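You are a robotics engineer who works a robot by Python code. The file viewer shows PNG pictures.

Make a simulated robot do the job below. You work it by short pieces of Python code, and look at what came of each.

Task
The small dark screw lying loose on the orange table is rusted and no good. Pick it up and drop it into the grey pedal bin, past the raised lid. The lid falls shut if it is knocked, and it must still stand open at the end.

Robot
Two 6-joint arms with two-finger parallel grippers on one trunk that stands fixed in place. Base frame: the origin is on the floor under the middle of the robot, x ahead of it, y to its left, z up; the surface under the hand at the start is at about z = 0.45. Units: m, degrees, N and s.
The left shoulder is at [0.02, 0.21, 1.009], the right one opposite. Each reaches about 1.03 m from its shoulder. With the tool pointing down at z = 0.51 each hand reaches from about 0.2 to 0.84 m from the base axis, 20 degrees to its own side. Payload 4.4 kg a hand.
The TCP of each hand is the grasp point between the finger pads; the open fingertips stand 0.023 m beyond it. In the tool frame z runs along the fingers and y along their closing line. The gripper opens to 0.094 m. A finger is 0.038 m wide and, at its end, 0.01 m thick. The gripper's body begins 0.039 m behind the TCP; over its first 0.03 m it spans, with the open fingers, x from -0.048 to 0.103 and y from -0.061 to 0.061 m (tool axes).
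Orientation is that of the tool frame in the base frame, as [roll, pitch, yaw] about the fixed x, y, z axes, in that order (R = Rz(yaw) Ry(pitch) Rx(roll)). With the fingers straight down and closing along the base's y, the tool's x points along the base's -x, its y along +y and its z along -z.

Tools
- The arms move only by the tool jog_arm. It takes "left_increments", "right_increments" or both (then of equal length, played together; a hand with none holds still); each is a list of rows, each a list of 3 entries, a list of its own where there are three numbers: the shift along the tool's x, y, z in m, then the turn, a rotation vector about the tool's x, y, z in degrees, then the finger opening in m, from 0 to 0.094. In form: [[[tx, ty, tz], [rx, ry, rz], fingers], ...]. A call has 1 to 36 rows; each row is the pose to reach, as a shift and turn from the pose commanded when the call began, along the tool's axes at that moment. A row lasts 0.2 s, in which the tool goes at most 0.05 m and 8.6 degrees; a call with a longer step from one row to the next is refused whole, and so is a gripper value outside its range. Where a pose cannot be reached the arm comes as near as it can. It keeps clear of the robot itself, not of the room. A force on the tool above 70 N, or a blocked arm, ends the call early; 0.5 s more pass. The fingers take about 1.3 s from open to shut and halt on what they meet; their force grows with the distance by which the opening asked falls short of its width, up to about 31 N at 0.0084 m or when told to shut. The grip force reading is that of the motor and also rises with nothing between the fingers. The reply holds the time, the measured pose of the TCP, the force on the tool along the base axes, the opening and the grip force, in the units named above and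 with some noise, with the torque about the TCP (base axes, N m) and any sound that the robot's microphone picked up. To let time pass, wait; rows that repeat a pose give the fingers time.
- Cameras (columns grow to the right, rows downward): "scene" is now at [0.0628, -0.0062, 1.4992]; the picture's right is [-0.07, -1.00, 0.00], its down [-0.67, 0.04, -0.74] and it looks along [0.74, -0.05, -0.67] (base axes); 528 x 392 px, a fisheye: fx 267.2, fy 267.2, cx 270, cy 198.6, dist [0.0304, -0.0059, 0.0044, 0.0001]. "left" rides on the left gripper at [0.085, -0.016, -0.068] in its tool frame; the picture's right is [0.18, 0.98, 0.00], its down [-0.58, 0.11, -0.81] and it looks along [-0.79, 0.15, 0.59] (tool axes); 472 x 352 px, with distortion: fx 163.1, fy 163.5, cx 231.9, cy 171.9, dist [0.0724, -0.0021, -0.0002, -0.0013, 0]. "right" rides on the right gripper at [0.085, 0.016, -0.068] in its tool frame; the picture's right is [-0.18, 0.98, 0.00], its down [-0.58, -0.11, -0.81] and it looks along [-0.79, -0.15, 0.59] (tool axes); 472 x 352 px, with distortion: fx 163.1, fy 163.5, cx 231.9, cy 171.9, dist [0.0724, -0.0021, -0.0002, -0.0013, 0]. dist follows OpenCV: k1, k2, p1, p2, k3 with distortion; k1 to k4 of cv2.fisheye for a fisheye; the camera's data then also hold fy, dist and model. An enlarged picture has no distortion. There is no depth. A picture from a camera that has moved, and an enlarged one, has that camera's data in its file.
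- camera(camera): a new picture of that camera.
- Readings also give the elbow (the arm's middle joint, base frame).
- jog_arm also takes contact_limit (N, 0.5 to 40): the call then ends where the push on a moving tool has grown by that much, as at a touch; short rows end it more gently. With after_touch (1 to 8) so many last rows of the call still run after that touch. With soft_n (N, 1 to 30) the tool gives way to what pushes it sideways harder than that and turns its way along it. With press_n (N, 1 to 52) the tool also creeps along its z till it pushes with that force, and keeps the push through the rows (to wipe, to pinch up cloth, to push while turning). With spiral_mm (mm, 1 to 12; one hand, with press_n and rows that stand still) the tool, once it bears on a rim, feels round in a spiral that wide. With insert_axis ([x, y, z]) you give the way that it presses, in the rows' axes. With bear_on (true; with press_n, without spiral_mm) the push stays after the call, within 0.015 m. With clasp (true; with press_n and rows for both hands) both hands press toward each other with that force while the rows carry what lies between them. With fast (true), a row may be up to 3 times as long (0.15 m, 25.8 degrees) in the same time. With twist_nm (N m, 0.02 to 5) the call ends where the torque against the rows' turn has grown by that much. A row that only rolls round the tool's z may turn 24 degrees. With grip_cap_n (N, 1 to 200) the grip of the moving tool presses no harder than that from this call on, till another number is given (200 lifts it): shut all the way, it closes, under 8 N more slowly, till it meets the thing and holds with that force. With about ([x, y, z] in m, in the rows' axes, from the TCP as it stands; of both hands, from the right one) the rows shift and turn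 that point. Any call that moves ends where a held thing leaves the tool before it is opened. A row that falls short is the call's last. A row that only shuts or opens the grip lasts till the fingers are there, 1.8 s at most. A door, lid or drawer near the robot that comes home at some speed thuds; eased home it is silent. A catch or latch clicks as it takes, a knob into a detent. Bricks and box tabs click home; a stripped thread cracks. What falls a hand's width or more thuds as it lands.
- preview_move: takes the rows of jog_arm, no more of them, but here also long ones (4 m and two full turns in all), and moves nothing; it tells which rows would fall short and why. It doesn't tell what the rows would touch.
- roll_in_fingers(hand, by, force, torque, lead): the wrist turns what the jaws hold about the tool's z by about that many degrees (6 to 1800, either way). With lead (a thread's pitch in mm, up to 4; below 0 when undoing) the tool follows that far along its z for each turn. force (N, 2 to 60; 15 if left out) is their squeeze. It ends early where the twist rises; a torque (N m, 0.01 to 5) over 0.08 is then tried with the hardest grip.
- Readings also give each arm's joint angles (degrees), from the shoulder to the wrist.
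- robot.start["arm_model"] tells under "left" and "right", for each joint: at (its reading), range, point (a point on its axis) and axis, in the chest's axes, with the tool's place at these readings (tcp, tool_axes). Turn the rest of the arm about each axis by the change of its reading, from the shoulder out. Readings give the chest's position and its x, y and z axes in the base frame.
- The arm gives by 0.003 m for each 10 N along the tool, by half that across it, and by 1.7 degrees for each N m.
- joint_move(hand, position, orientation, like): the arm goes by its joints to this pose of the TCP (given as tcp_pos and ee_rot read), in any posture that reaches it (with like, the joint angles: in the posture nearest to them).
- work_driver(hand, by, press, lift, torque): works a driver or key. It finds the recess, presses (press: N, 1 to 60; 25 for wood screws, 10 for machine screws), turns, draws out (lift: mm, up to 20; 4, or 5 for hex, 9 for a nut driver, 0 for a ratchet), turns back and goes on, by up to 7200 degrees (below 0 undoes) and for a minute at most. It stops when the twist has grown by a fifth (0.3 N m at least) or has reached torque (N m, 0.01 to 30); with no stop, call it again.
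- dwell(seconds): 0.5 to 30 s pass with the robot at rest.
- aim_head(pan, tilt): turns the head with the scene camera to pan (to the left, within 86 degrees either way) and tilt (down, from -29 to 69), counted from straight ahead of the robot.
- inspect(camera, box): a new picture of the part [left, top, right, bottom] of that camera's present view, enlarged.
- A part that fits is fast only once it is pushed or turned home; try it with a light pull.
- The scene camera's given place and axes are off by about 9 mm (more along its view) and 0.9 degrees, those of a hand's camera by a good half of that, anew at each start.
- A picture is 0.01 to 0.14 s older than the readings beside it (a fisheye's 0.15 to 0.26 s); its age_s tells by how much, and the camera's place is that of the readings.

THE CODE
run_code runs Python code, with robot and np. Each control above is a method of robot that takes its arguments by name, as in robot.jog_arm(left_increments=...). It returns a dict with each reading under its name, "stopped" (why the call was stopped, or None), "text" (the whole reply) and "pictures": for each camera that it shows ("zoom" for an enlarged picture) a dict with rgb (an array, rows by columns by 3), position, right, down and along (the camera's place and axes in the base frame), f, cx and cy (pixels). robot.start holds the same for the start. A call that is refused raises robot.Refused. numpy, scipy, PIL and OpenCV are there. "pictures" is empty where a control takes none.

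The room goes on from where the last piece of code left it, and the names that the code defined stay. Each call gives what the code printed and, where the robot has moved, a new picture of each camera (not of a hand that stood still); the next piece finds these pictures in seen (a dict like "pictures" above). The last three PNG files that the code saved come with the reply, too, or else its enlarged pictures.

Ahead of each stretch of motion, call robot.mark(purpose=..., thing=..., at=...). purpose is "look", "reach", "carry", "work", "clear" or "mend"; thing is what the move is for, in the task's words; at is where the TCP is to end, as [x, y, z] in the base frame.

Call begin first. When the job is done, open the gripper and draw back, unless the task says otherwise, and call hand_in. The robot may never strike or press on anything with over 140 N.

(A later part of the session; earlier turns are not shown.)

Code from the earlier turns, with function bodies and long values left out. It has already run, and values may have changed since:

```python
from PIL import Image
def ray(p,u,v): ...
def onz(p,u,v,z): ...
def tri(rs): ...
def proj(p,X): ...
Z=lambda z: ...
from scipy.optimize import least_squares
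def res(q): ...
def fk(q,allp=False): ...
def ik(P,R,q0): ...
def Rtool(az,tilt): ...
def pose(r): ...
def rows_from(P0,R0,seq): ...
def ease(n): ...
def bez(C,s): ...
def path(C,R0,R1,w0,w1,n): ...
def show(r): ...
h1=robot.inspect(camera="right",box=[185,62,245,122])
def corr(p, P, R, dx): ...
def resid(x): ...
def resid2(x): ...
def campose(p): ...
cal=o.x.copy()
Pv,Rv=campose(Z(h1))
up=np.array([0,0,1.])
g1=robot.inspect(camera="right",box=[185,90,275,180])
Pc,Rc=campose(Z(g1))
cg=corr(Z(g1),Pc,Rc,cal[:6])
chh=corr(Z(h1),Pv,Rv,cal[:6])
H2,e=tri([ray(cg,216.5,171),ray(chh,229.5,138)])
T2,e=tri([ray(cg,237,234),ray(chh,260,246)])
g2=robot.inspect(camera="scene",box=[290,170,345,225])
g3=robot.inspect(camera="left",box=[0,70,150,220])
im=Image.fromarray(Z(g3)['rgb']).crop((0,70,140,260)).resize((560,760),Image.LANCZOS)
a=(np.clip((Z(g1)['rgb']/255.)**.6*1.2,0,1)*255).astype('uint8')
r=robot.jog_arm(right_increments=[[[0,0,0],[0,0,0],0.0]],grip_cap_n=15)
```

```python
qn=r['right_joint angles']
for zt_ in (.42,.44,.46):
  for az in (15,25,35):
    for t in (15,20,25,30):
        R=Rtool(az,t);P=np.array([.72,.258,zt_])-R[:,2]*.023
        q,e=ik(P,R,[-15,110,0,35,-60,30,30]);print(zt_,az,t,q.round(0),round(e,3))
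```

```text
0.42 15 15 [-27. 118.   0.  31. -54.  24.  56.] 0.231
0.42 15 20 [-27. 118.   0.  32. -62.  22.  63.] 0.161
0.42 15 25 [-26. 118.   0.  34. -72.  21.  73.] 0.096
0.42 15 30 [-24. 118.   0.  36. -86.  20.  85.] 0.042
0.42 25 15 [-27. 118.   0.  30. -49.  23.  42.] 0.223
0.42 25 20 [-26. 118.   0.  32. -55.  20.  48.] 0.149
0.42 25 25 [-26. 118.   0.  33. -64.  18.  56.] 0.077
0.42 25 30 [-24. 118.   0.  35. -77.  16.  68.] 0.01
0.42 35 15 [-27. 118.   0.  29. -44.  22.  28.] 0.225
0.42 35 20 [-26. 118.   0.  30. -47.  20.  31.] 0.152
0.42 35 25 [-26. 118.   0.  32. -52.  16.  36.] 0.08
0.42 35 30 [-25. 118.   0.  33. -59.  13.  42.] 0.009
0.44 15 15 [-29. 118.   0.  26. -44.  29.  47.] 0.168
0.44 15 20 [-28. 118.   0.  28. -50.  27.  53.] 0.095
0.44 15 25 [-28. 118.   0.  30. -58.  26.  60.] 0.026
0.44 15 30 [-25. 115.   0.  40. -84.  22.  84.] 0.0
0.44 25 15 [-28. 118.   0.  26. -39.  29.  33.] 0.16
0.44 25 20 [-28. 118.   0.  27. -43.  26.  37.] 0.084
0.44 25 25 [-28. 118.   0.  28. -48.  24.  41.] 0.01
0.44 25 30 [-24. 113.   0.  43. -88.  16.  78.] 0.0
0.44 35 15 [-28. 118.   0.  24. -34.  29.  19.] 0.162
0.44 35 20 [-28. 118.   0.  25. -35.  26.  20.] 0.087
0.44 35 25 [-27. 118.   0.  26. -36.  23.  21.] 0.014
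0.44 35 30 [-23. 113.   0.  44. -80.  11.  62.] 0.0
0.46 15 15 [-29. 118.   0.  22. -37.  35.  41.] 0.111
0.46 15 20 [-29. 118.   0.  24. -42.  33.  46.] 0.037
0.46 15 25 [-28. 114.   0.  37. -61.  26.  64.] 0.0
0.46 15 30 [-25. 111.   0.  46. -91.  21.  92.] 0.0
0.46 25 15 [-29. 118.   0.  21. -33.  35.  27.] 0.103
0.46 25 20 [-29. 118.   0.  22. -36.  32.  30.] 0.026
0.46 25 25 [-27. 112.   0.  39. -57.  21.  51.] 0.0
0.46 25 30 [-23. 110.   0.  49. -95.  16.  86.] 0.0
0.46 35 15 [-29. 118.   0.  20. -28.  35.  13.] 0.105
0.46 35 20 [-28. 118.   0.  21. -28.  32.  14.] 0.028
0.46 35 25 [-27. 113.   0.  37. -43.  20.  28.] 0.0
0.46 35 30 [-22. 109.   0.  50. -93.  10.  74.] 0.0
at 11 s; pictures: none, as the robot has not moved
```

```python
Pc=np.array([.8679,-.2728,.7447]);Rc=Rtool(26.7,6.6)
Pl=Pc+np.array([-.008,.008,.07])
seq=path([Pc,Pc+up*.04,Pl],Rc,Rc,0,0,6)
robot.mark(purpose="carry",thing="small dark screw",at=Pl.tolist())
r=robot.jog_arm(right_increments=rows_from(Pc,Rc,seq));show(r)
g5=robot.inspect(camera="right",box=[185,90,275,180])
g6=robot.inspect(camera="scene",box=[295,175,345,225])
```

```text
stopped None
time_s 12.6
right_tcp_pos [0.8591, -0.2627, 0.817]
right_ee_rot [-179.9, 6.7, -153.3]
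right_contact_force [-0.9, 0.0, -0.4]
right_ft_torque [-0.02, -0.02, 0.03]
right_gripper_width 0.0061
right_finger_force 16.2
right_joint angles [-0.1, 72.2, 0.0, 42.8, -19.7, 60.2, -18.5]
at 13 s; pictures: scene, right, 033_zoom.png, 034_zoom.png
```

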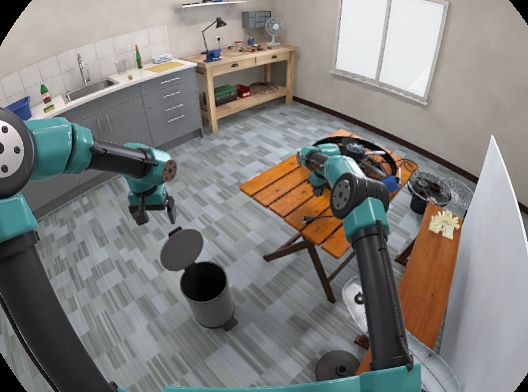

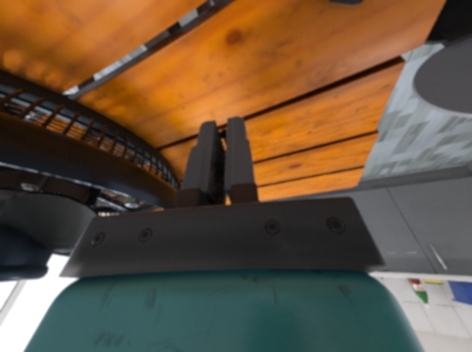

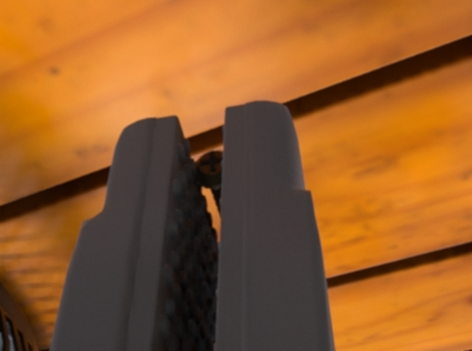

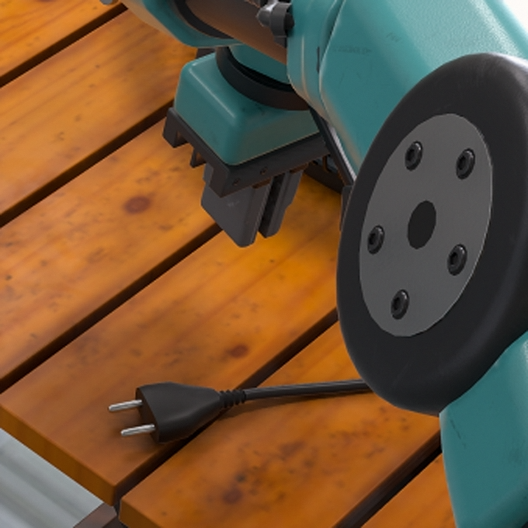

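```python
Pn,Rn=campose(Z(g5));Pn=(Pn+pose(r)[0])/2;print(Pn)
Rd=Rtool(25,28);tipd=np.array([.722,.258,.45]);Pd=tipd-Rd[:,2]*.023
C=[Pn,[.80,-.02,.85],[.74,.19,.78],Pd]
seq=path(C,Rn,Rd,0,0,28)
q=r['right_joint angles']
nrm=np.array([-.654,.757]);LH=np.array([.564,.277,1.0])
def segd(a,b,p):
    t=np.clip((p-a)@(b-a)/((b-a)@(b-a)),0,1);return np.linalg.norm(a+t*(b-a)-p)
prev=Pn
for P,R,w in seq:
    q,e=ik(P,R,q);pts=fk(q,True)[2]
    print(P.round(3),round(np.linalg.norm(P-prev),3),q.round(0),round(e,3),'edge',round((P[:2]-[.59,-.287])@nrm,2),'elbow',pts[3].round(2),'to left hand',round(segd(pts[3],pts[5],LH),2));prev=P
rows=rows_from(Pn,Rn,seq)
print(robot.preview_move(right_increments=rows)['text'])
```

```text
[ 0.85931862 -0.26358142  0.81651158]
[ 0.859 -0.261  0.817] 0.003 [ -0.  72.   0.  44. -20.  60. -18.] 0.0 edge -0.16 elbow [ 0.48 -0.24  1.11] to left hand 0.53
[ 0.857 -0.253  0.818] 0.008 [ -1.  71.   0.  45. -20.  59. -17.] 0.0 edge -0.15 elbow [ 0.48 -0.24  1.12] to left hand 0.53
[ 0.854 -0.24   0.819] 0.013 [ -2.  70.   0.  48. -20.  57. -16.] 0.0 edge -0.14 elbow [ 0.47 -0.24  1.12] to left hand 0.53
[ 0.849 -0.223  0.821] 0.017 [ -3.  69.   0.  51. -21.  55. -14.] 0.0 edge -0.12 elbow [ 0.47 -0.23  1.14] to left hand 0.52
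[ 0.844 -0.203  0.823] 0.021 [ -4.  68.   0.  54. -21.  53. -11.] 0.0 edge -0.1 elbow [ 0.47 -0.22  1.15] to left hand 0.51
[ 0.838 -0.179  0.824] 0.025 [ -6.  68.   0.  57. -22.  50.  -9.] 0.0 edge -0.08 elbow [ 0.47 -0.22  1.16] to left hand 0.49
[ 0.832 -0.152  0.824] 0.027 [ -7.  67.   0.  61. -23.  48.  -6.] 0.0 edge -0.06 elbow [ 0.46 -0.2   1.17] to left hand 0.47
[ 0.824 -0.124  0.823] 0.03 [ -9.  67.   0.  63. -24.  45.  -2.] 0.0 edge -0.03 elbow [ 0.46 -0.19  1.17] to left hand 0.45
[ 0.816 -0.093  0.821] 0.031 [-11.  66.   0.  66. -25.  42.   1.] 0.0 edge -0.0 elbow [ 0.46 -0.18  1.18] to left hand 0.43
[ 0.808 -0.062  0.816] 0.033 [-13.  67.   0.  68. -26.  40.   5.] 0.0 edge 0.03 elbow [ 0.45 -0.16  1.18] to left hand 0.4
[ 0.8   -0.03   0.809] 0.034 [-16.  67.   0.  70. -28.  37.   9.] 0.0 edge 0.06 elbow [ 0.45 -0.15  1.18] to left hand 0.37
[0.791 0.002 0.8  ] 0.034 [-18.  68.   0.  72. -31.  34.  14.] 0.0 edge 0.09 elbow [ 0.45 -0.13  1.18] to left hand 0.34
[0.782 0.033 0.787] 0.034 [-19.  70.   0.  73. -33.  31.  19.] 0.0 edge 0.12 elbow [ 0.45 -0.11  1.18] to left hand 0.31
[0.774 0.062 0.772] 0.035 [-21.  72.   0.  74. -37.  29.  24.] 0.0 edge 0.14 elbow [ 0.45 -0.09  1.17] to left hand 0.28
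[0.766 0.091 0.754] 0.035 [-22.  74.   0.  75. -41.  26.  30.] 0.0 edge 0.17 elbow [ 0.45 -0.08  1.16] to left hand 0.26
[0.758 0.117 0.733] 0.035 [-24.  76.   0.  75. -46.  24.  37.] 0.0 edge 0.2 elbow [ 0.45 -0.06  1.14] to left hand 0.24
[0.751 0.142 0.709] 0.035 [-24.  79.   0.  74. -53.  22.  44.] 0.0 edge 0.22 elbow [ 0.45 -0.05  1.12] to left hand 0.22
[0.744 0.163 0.683] 0.034 [-25.  82.   0.  73. -59.  20.  52.] 0.0 edge 0.24 elbow [ 0.45 -0.03  1.1 ] to left hand 0.21
[0.738 0.183 0.656] 0.034 [-25.  85.   0.  72. -67.  19.  59.] 0.0 edge 0.26 elbow [ 0.45 -0.02  1.07] to left hand 0.21
[0.732 0.199 0.627] 0.034 [-25.  89.   0.  70. -73.  18.  66.] 0.0 edge 0.28 elbow [ 0.44 -0.01  1.05] to left hand 0.21
[0.727 0.213 0.598] 0.032 [-25.  93.   0.  67. -78.  17.  71.] 0.0 edge 0.29 elbow [ 0.44 -0.    1.02] to left hand 0.22
[0.723 0.225 0.57 ] 0.031 [-25.  96.   0.  63. -82.  17.  74.] 0.0 edge 0.3 elbow [0.44 0.   0.99] to left hand 0.23
[0.72  0.234 0.544] 0.028 [-25. 100.   0.  59. -83.  17.  76.] 0.0 edge 0.31 elbow [0.43 0.01 0.96] to left hand 0.24
[0.717 0.242 0.52 ] 0.025 [-25. 104.   0.  55. -83.  17.  75.] 0.0 edge 0.32 elbow [0.42 0.02 0.93] to left hand 0.26
[0.715 0.247 0.499] 0.021 [-25. 107.   0.  50. -81.  17.  73.] 0.0 edge 0.32 elbow [0.42 0.02 0.91] to left hand 0.27
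[0.713 0.251 0.484] 0.016 [-25. 110.   0.  46. -78.  17.  70.] 0.0 edge 0.33 elbow [0.41 0.03 0.89] to left hand 0.28
[0.713 0.253 0.474] 0.01 [-25. 112.   0.  43. -75.  17.  67.] 0.0 edge 0.33 elbow [0.4  0.03 0.87] to left hand 0.29
[0.712 0.253 0.47 ] 0.004 [-25. 113.   0.  42. -74.  17.  66.] 0.0 edge 0.33 elbow [0.4  0.03 0.86] to left hand 0.29
every row is in reach
at 13 s; pictures: scene
```

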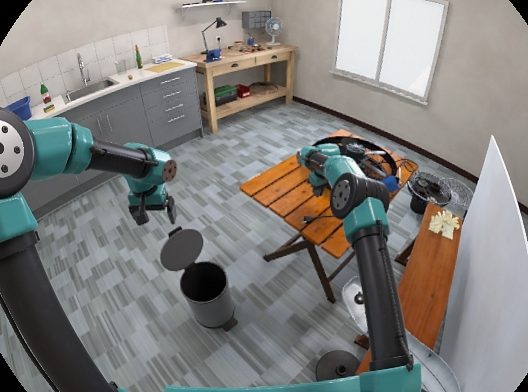

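```python
robot.mark(purpose="carry",thing="small dark screw",at=Pd.tolist())
r=robot.jog_arm(right_increments=rows);show(r)
b1=robot.inspect(camera="right",box=[185,90,275,180])
b2=robot.inspect(camera="scene", box=[140,215,280,340])
b3=robot.inspect(camera="left", box=[160,0,300,140])
```

```text
stopped None
time_s 18.6
right_tcp_pos [0.7096, 0.2518, 0.4665]
right_ee_rot [-179.7, 27.9, -154.4]
right_contact_force [0.0, -0.2, 0.5]
right_ft_torque [-0.01, -0.03, 0.03]
right_gripper_width 0.0061
right_finger_force 16.8
right_joint angles [-25.1, 112.8, 0.0, 42.2, -75.0, 17.2, 66.5]
at 19 s; pictures: scene, right, 039_zoom.png, 040_zoom.png, 041_zoom.png
```

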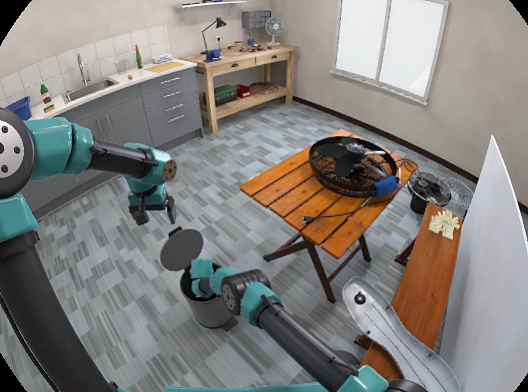

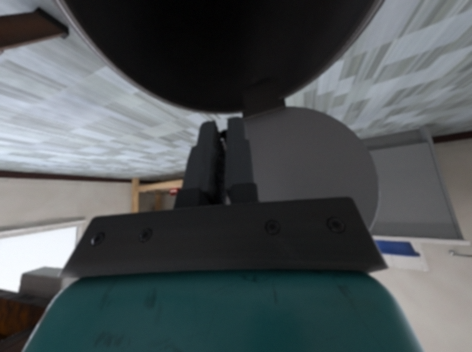

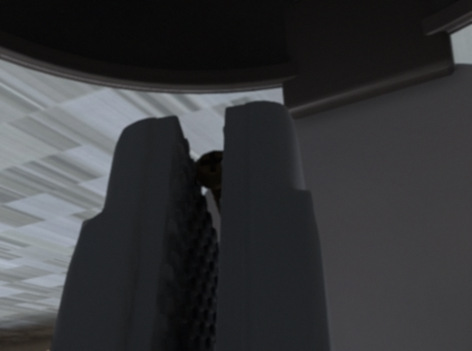

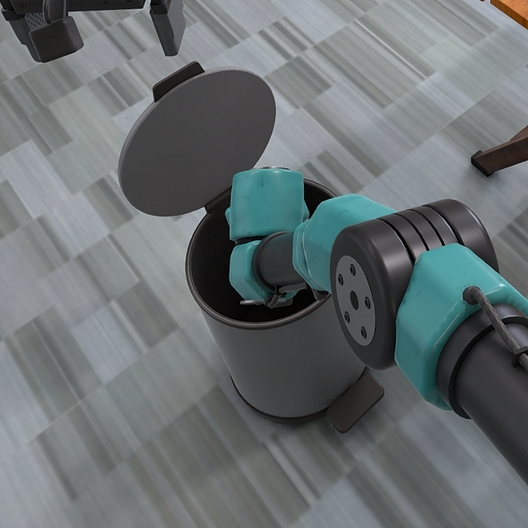

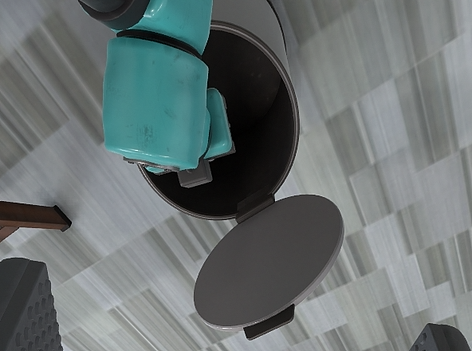

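```python
pb=seen['right'];Pb,Rb=campose(pb);cb=corr(pb,Pb,Rb,cal[:6])
pts=np.array([onz(cb,u,v,.364)[:2] for u,v in [(59,0),(100,57),(150,96),(210,112),(290,96),(340,60),(383,0)]])
o=least_squares(lambda c:np.linalg.norm(pts-c[:2],axis=1)-c[2],[.73,.27,.12]);print(o.x,o.fun.round(3))
sp=Pb+Rb@[.004,0,.022];print(sp,np.linalg.norm(sp[:2]-o.x[:2]))
pre=robot.inspect(camera="left", box=[195,10,255,70])
```

```text
[0.72511339 0.26640451 0.10671539] [-0.001  0.001  0.003 -0.004  0.001  0.002 -0.002]
[0.71653209 0.25374736 0.44576779] 0.015291902251832802
at 19 s; pictures: 043_zoom.png
```

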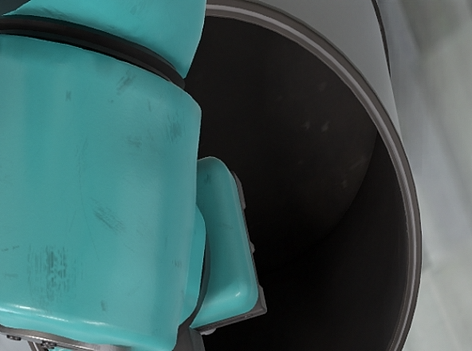

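```python
robot.mark(purpose="clear",thing="small dark screw",at=Pb.tolist())
r=robot.jog_arm(right_increments=[[[0,0,0],[0,0,0],0.04]]);print(r['text'])
d1=robot.inspect(camera="right",box=[165,80,305,210])
d2=robot.inspect(camera="left", box=[195,10,255,70])
```

```text
time_s: 19.3
left_tcp_pos: [0.5641, 0.2771, 1.0013]
left_ee_rot: [-180.0, 0.0, -179.9]
left_contact_force: [1.5, -1.0, 0.5]
left_mean force: [0.01, -0.04, -0.22]
left_ft_torque: [-0.01, -0.03, 0.02]
left_gripper_width: 0.094
left_finger_force: 0.1
left_joint angles: [-6.1, 25.1, 0.0, 112.2, -27.2, 48.2, 25.4]
left_elbow: [0.2515, 0.3241, 1.3995]
right_tcp_pos: [0.7096, 0.2518, 0.4664]
right_ee_rot: [-179.7, 27.9, -154.4]
right_contact_force: [-0.1, -0.1, -0.3]
right_mean force: [0.55, 0.03, 0.02]
right_ft_torque: [0.03, 0.0, -0.01]
right_gripper_width: 0.0403
right_finger_force: 0.1
right_joint angles: [-25.1, 112.8, 0.0, 42.1, -75.0, 17.2, 66.4]
right_elbow: [0.3938, 0.0305, 0.8639]
right joints allow a turn about the tool's z of: [110.0, -240.0]
chest position: [0.0003, 0.0002, 1.0091]
chest axes: [[1.0, 0.0, 0.0], [0.0, 1.0, 0.0], [0.0, 0.0, 1.0]]
head pan, tilt: [-3.8, 42.2]
heard: thud
at 19 s; pictures: scene, right, 045_zoom.png, 046_zoom.png
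```

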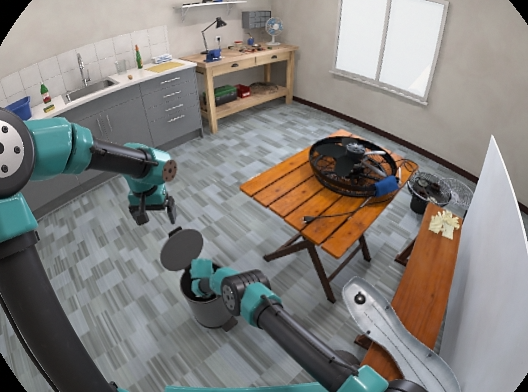

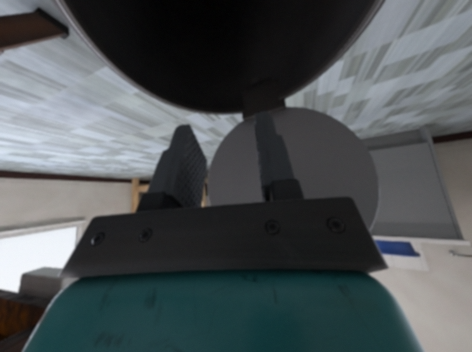

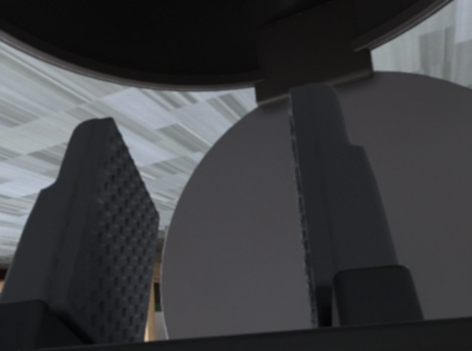

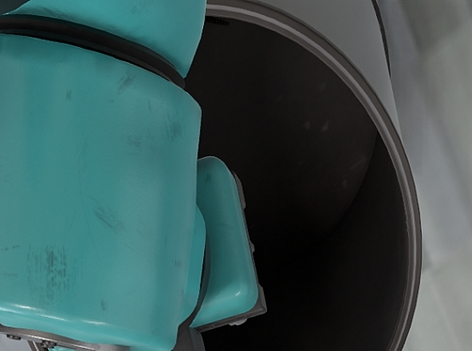

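```python
Pb,Rb=pose(r)
Pe=np.array([.68,.09,.68]);Re=Rtool(25,14)
seq=path([Pb,[.70,.21,.62],Pe],Rb,Re,.04,.094,13)
q=r['right_joint angles']
for P,R,w in seq:
    q,e=ik(P,R,q);pts=fk(q,True)[2];assert e<1e-3 and segd(pts[3],pts[5],LH)>.2 and (P[:2]-[.59,-.287])@nrm>.2
print(q.round(0))
robot.mark(purpose="clear",thing="grey pedal bin",at=Pe.tolist())
r=robot.jog_arm(right_increments=rows_from(Pb,Rb,seq));show(r);print([l for l in r['text'].splitlines() if 'heard' in l])
e1=robot.inspect(camera="left", box=[195,0,255,55])
a=(np.clip((Z(e1)['rgb']/255.)**.6*1.6,0,1)*255).astype('uint8');Image.fromarray(a).resize((944,702),Image.LANCZOS).save('bin_in.png')
e2=robot.inspect(camera="scene", box=[140,215,280,340]);Image.fromarray(Z(e2)['rgb']).save('bin.png')
e3=robot.inspect(camera="scene", box=[230,120,430,270]);Image.fromarray(Z(e3)['rgb']).save('table.png')
```

```text
[-21.  74.   0.  92. -69.  19.  61.]
stopped None
time_s 22.2
right_tcp_pos [0.679, 0.0911, 0.6801]
right_ee_rot [179.9, 14.2, -155.1]
right_contact_force [0.4, 0.1, 0.1]
right_ft_torque [0.02, 0.03, -0.01]
right_gripper_width 0.0937
right_finger_force 0.0
right_joint angles [-20.8, 73.9, 0.0, 92.2, -70.8, 18.4, 62.4]
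[]
at 22 s; pictures: scene, right, bin_in.png, bin.png, table.png
```

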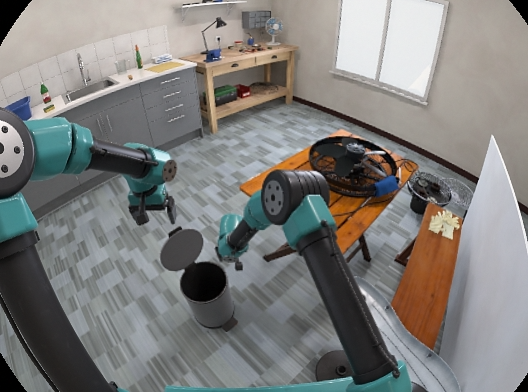

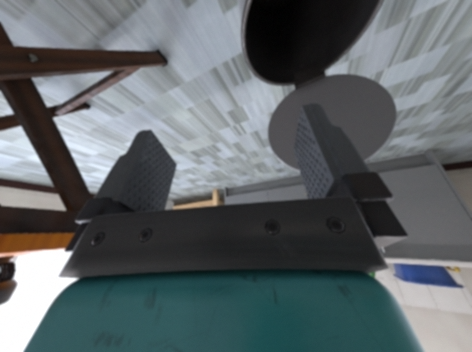

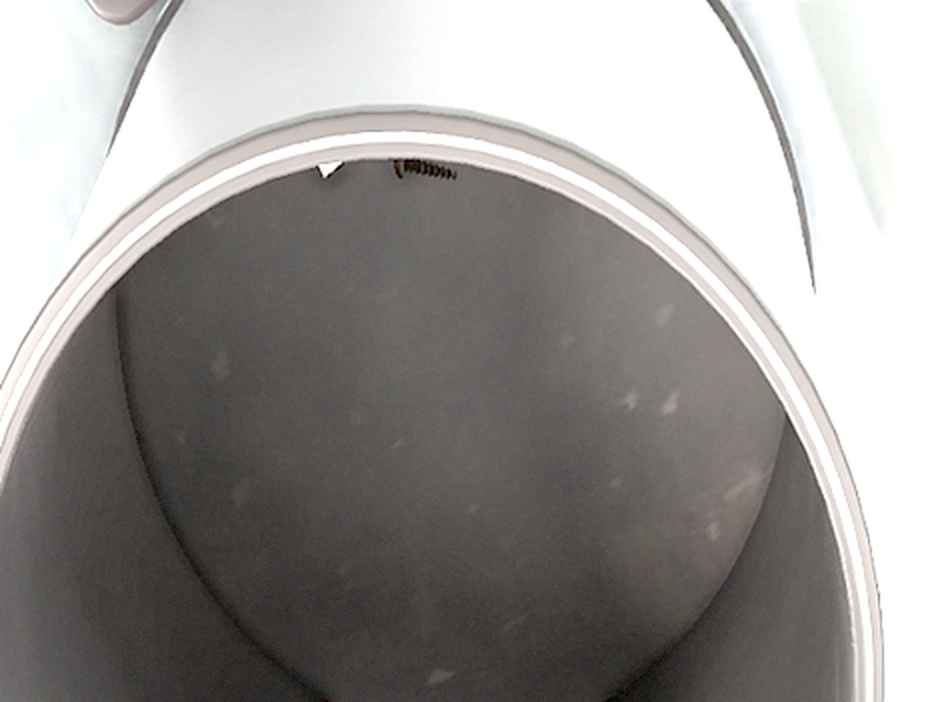

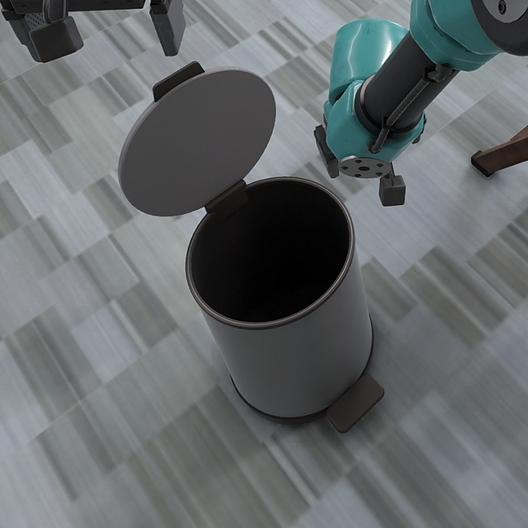

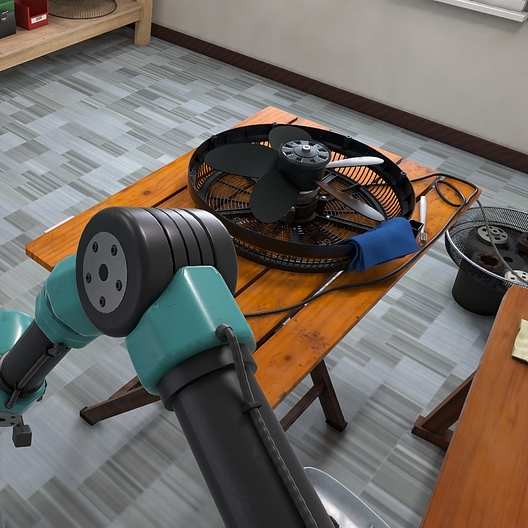

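Request:
hand_in()

```text
Handed in.
```

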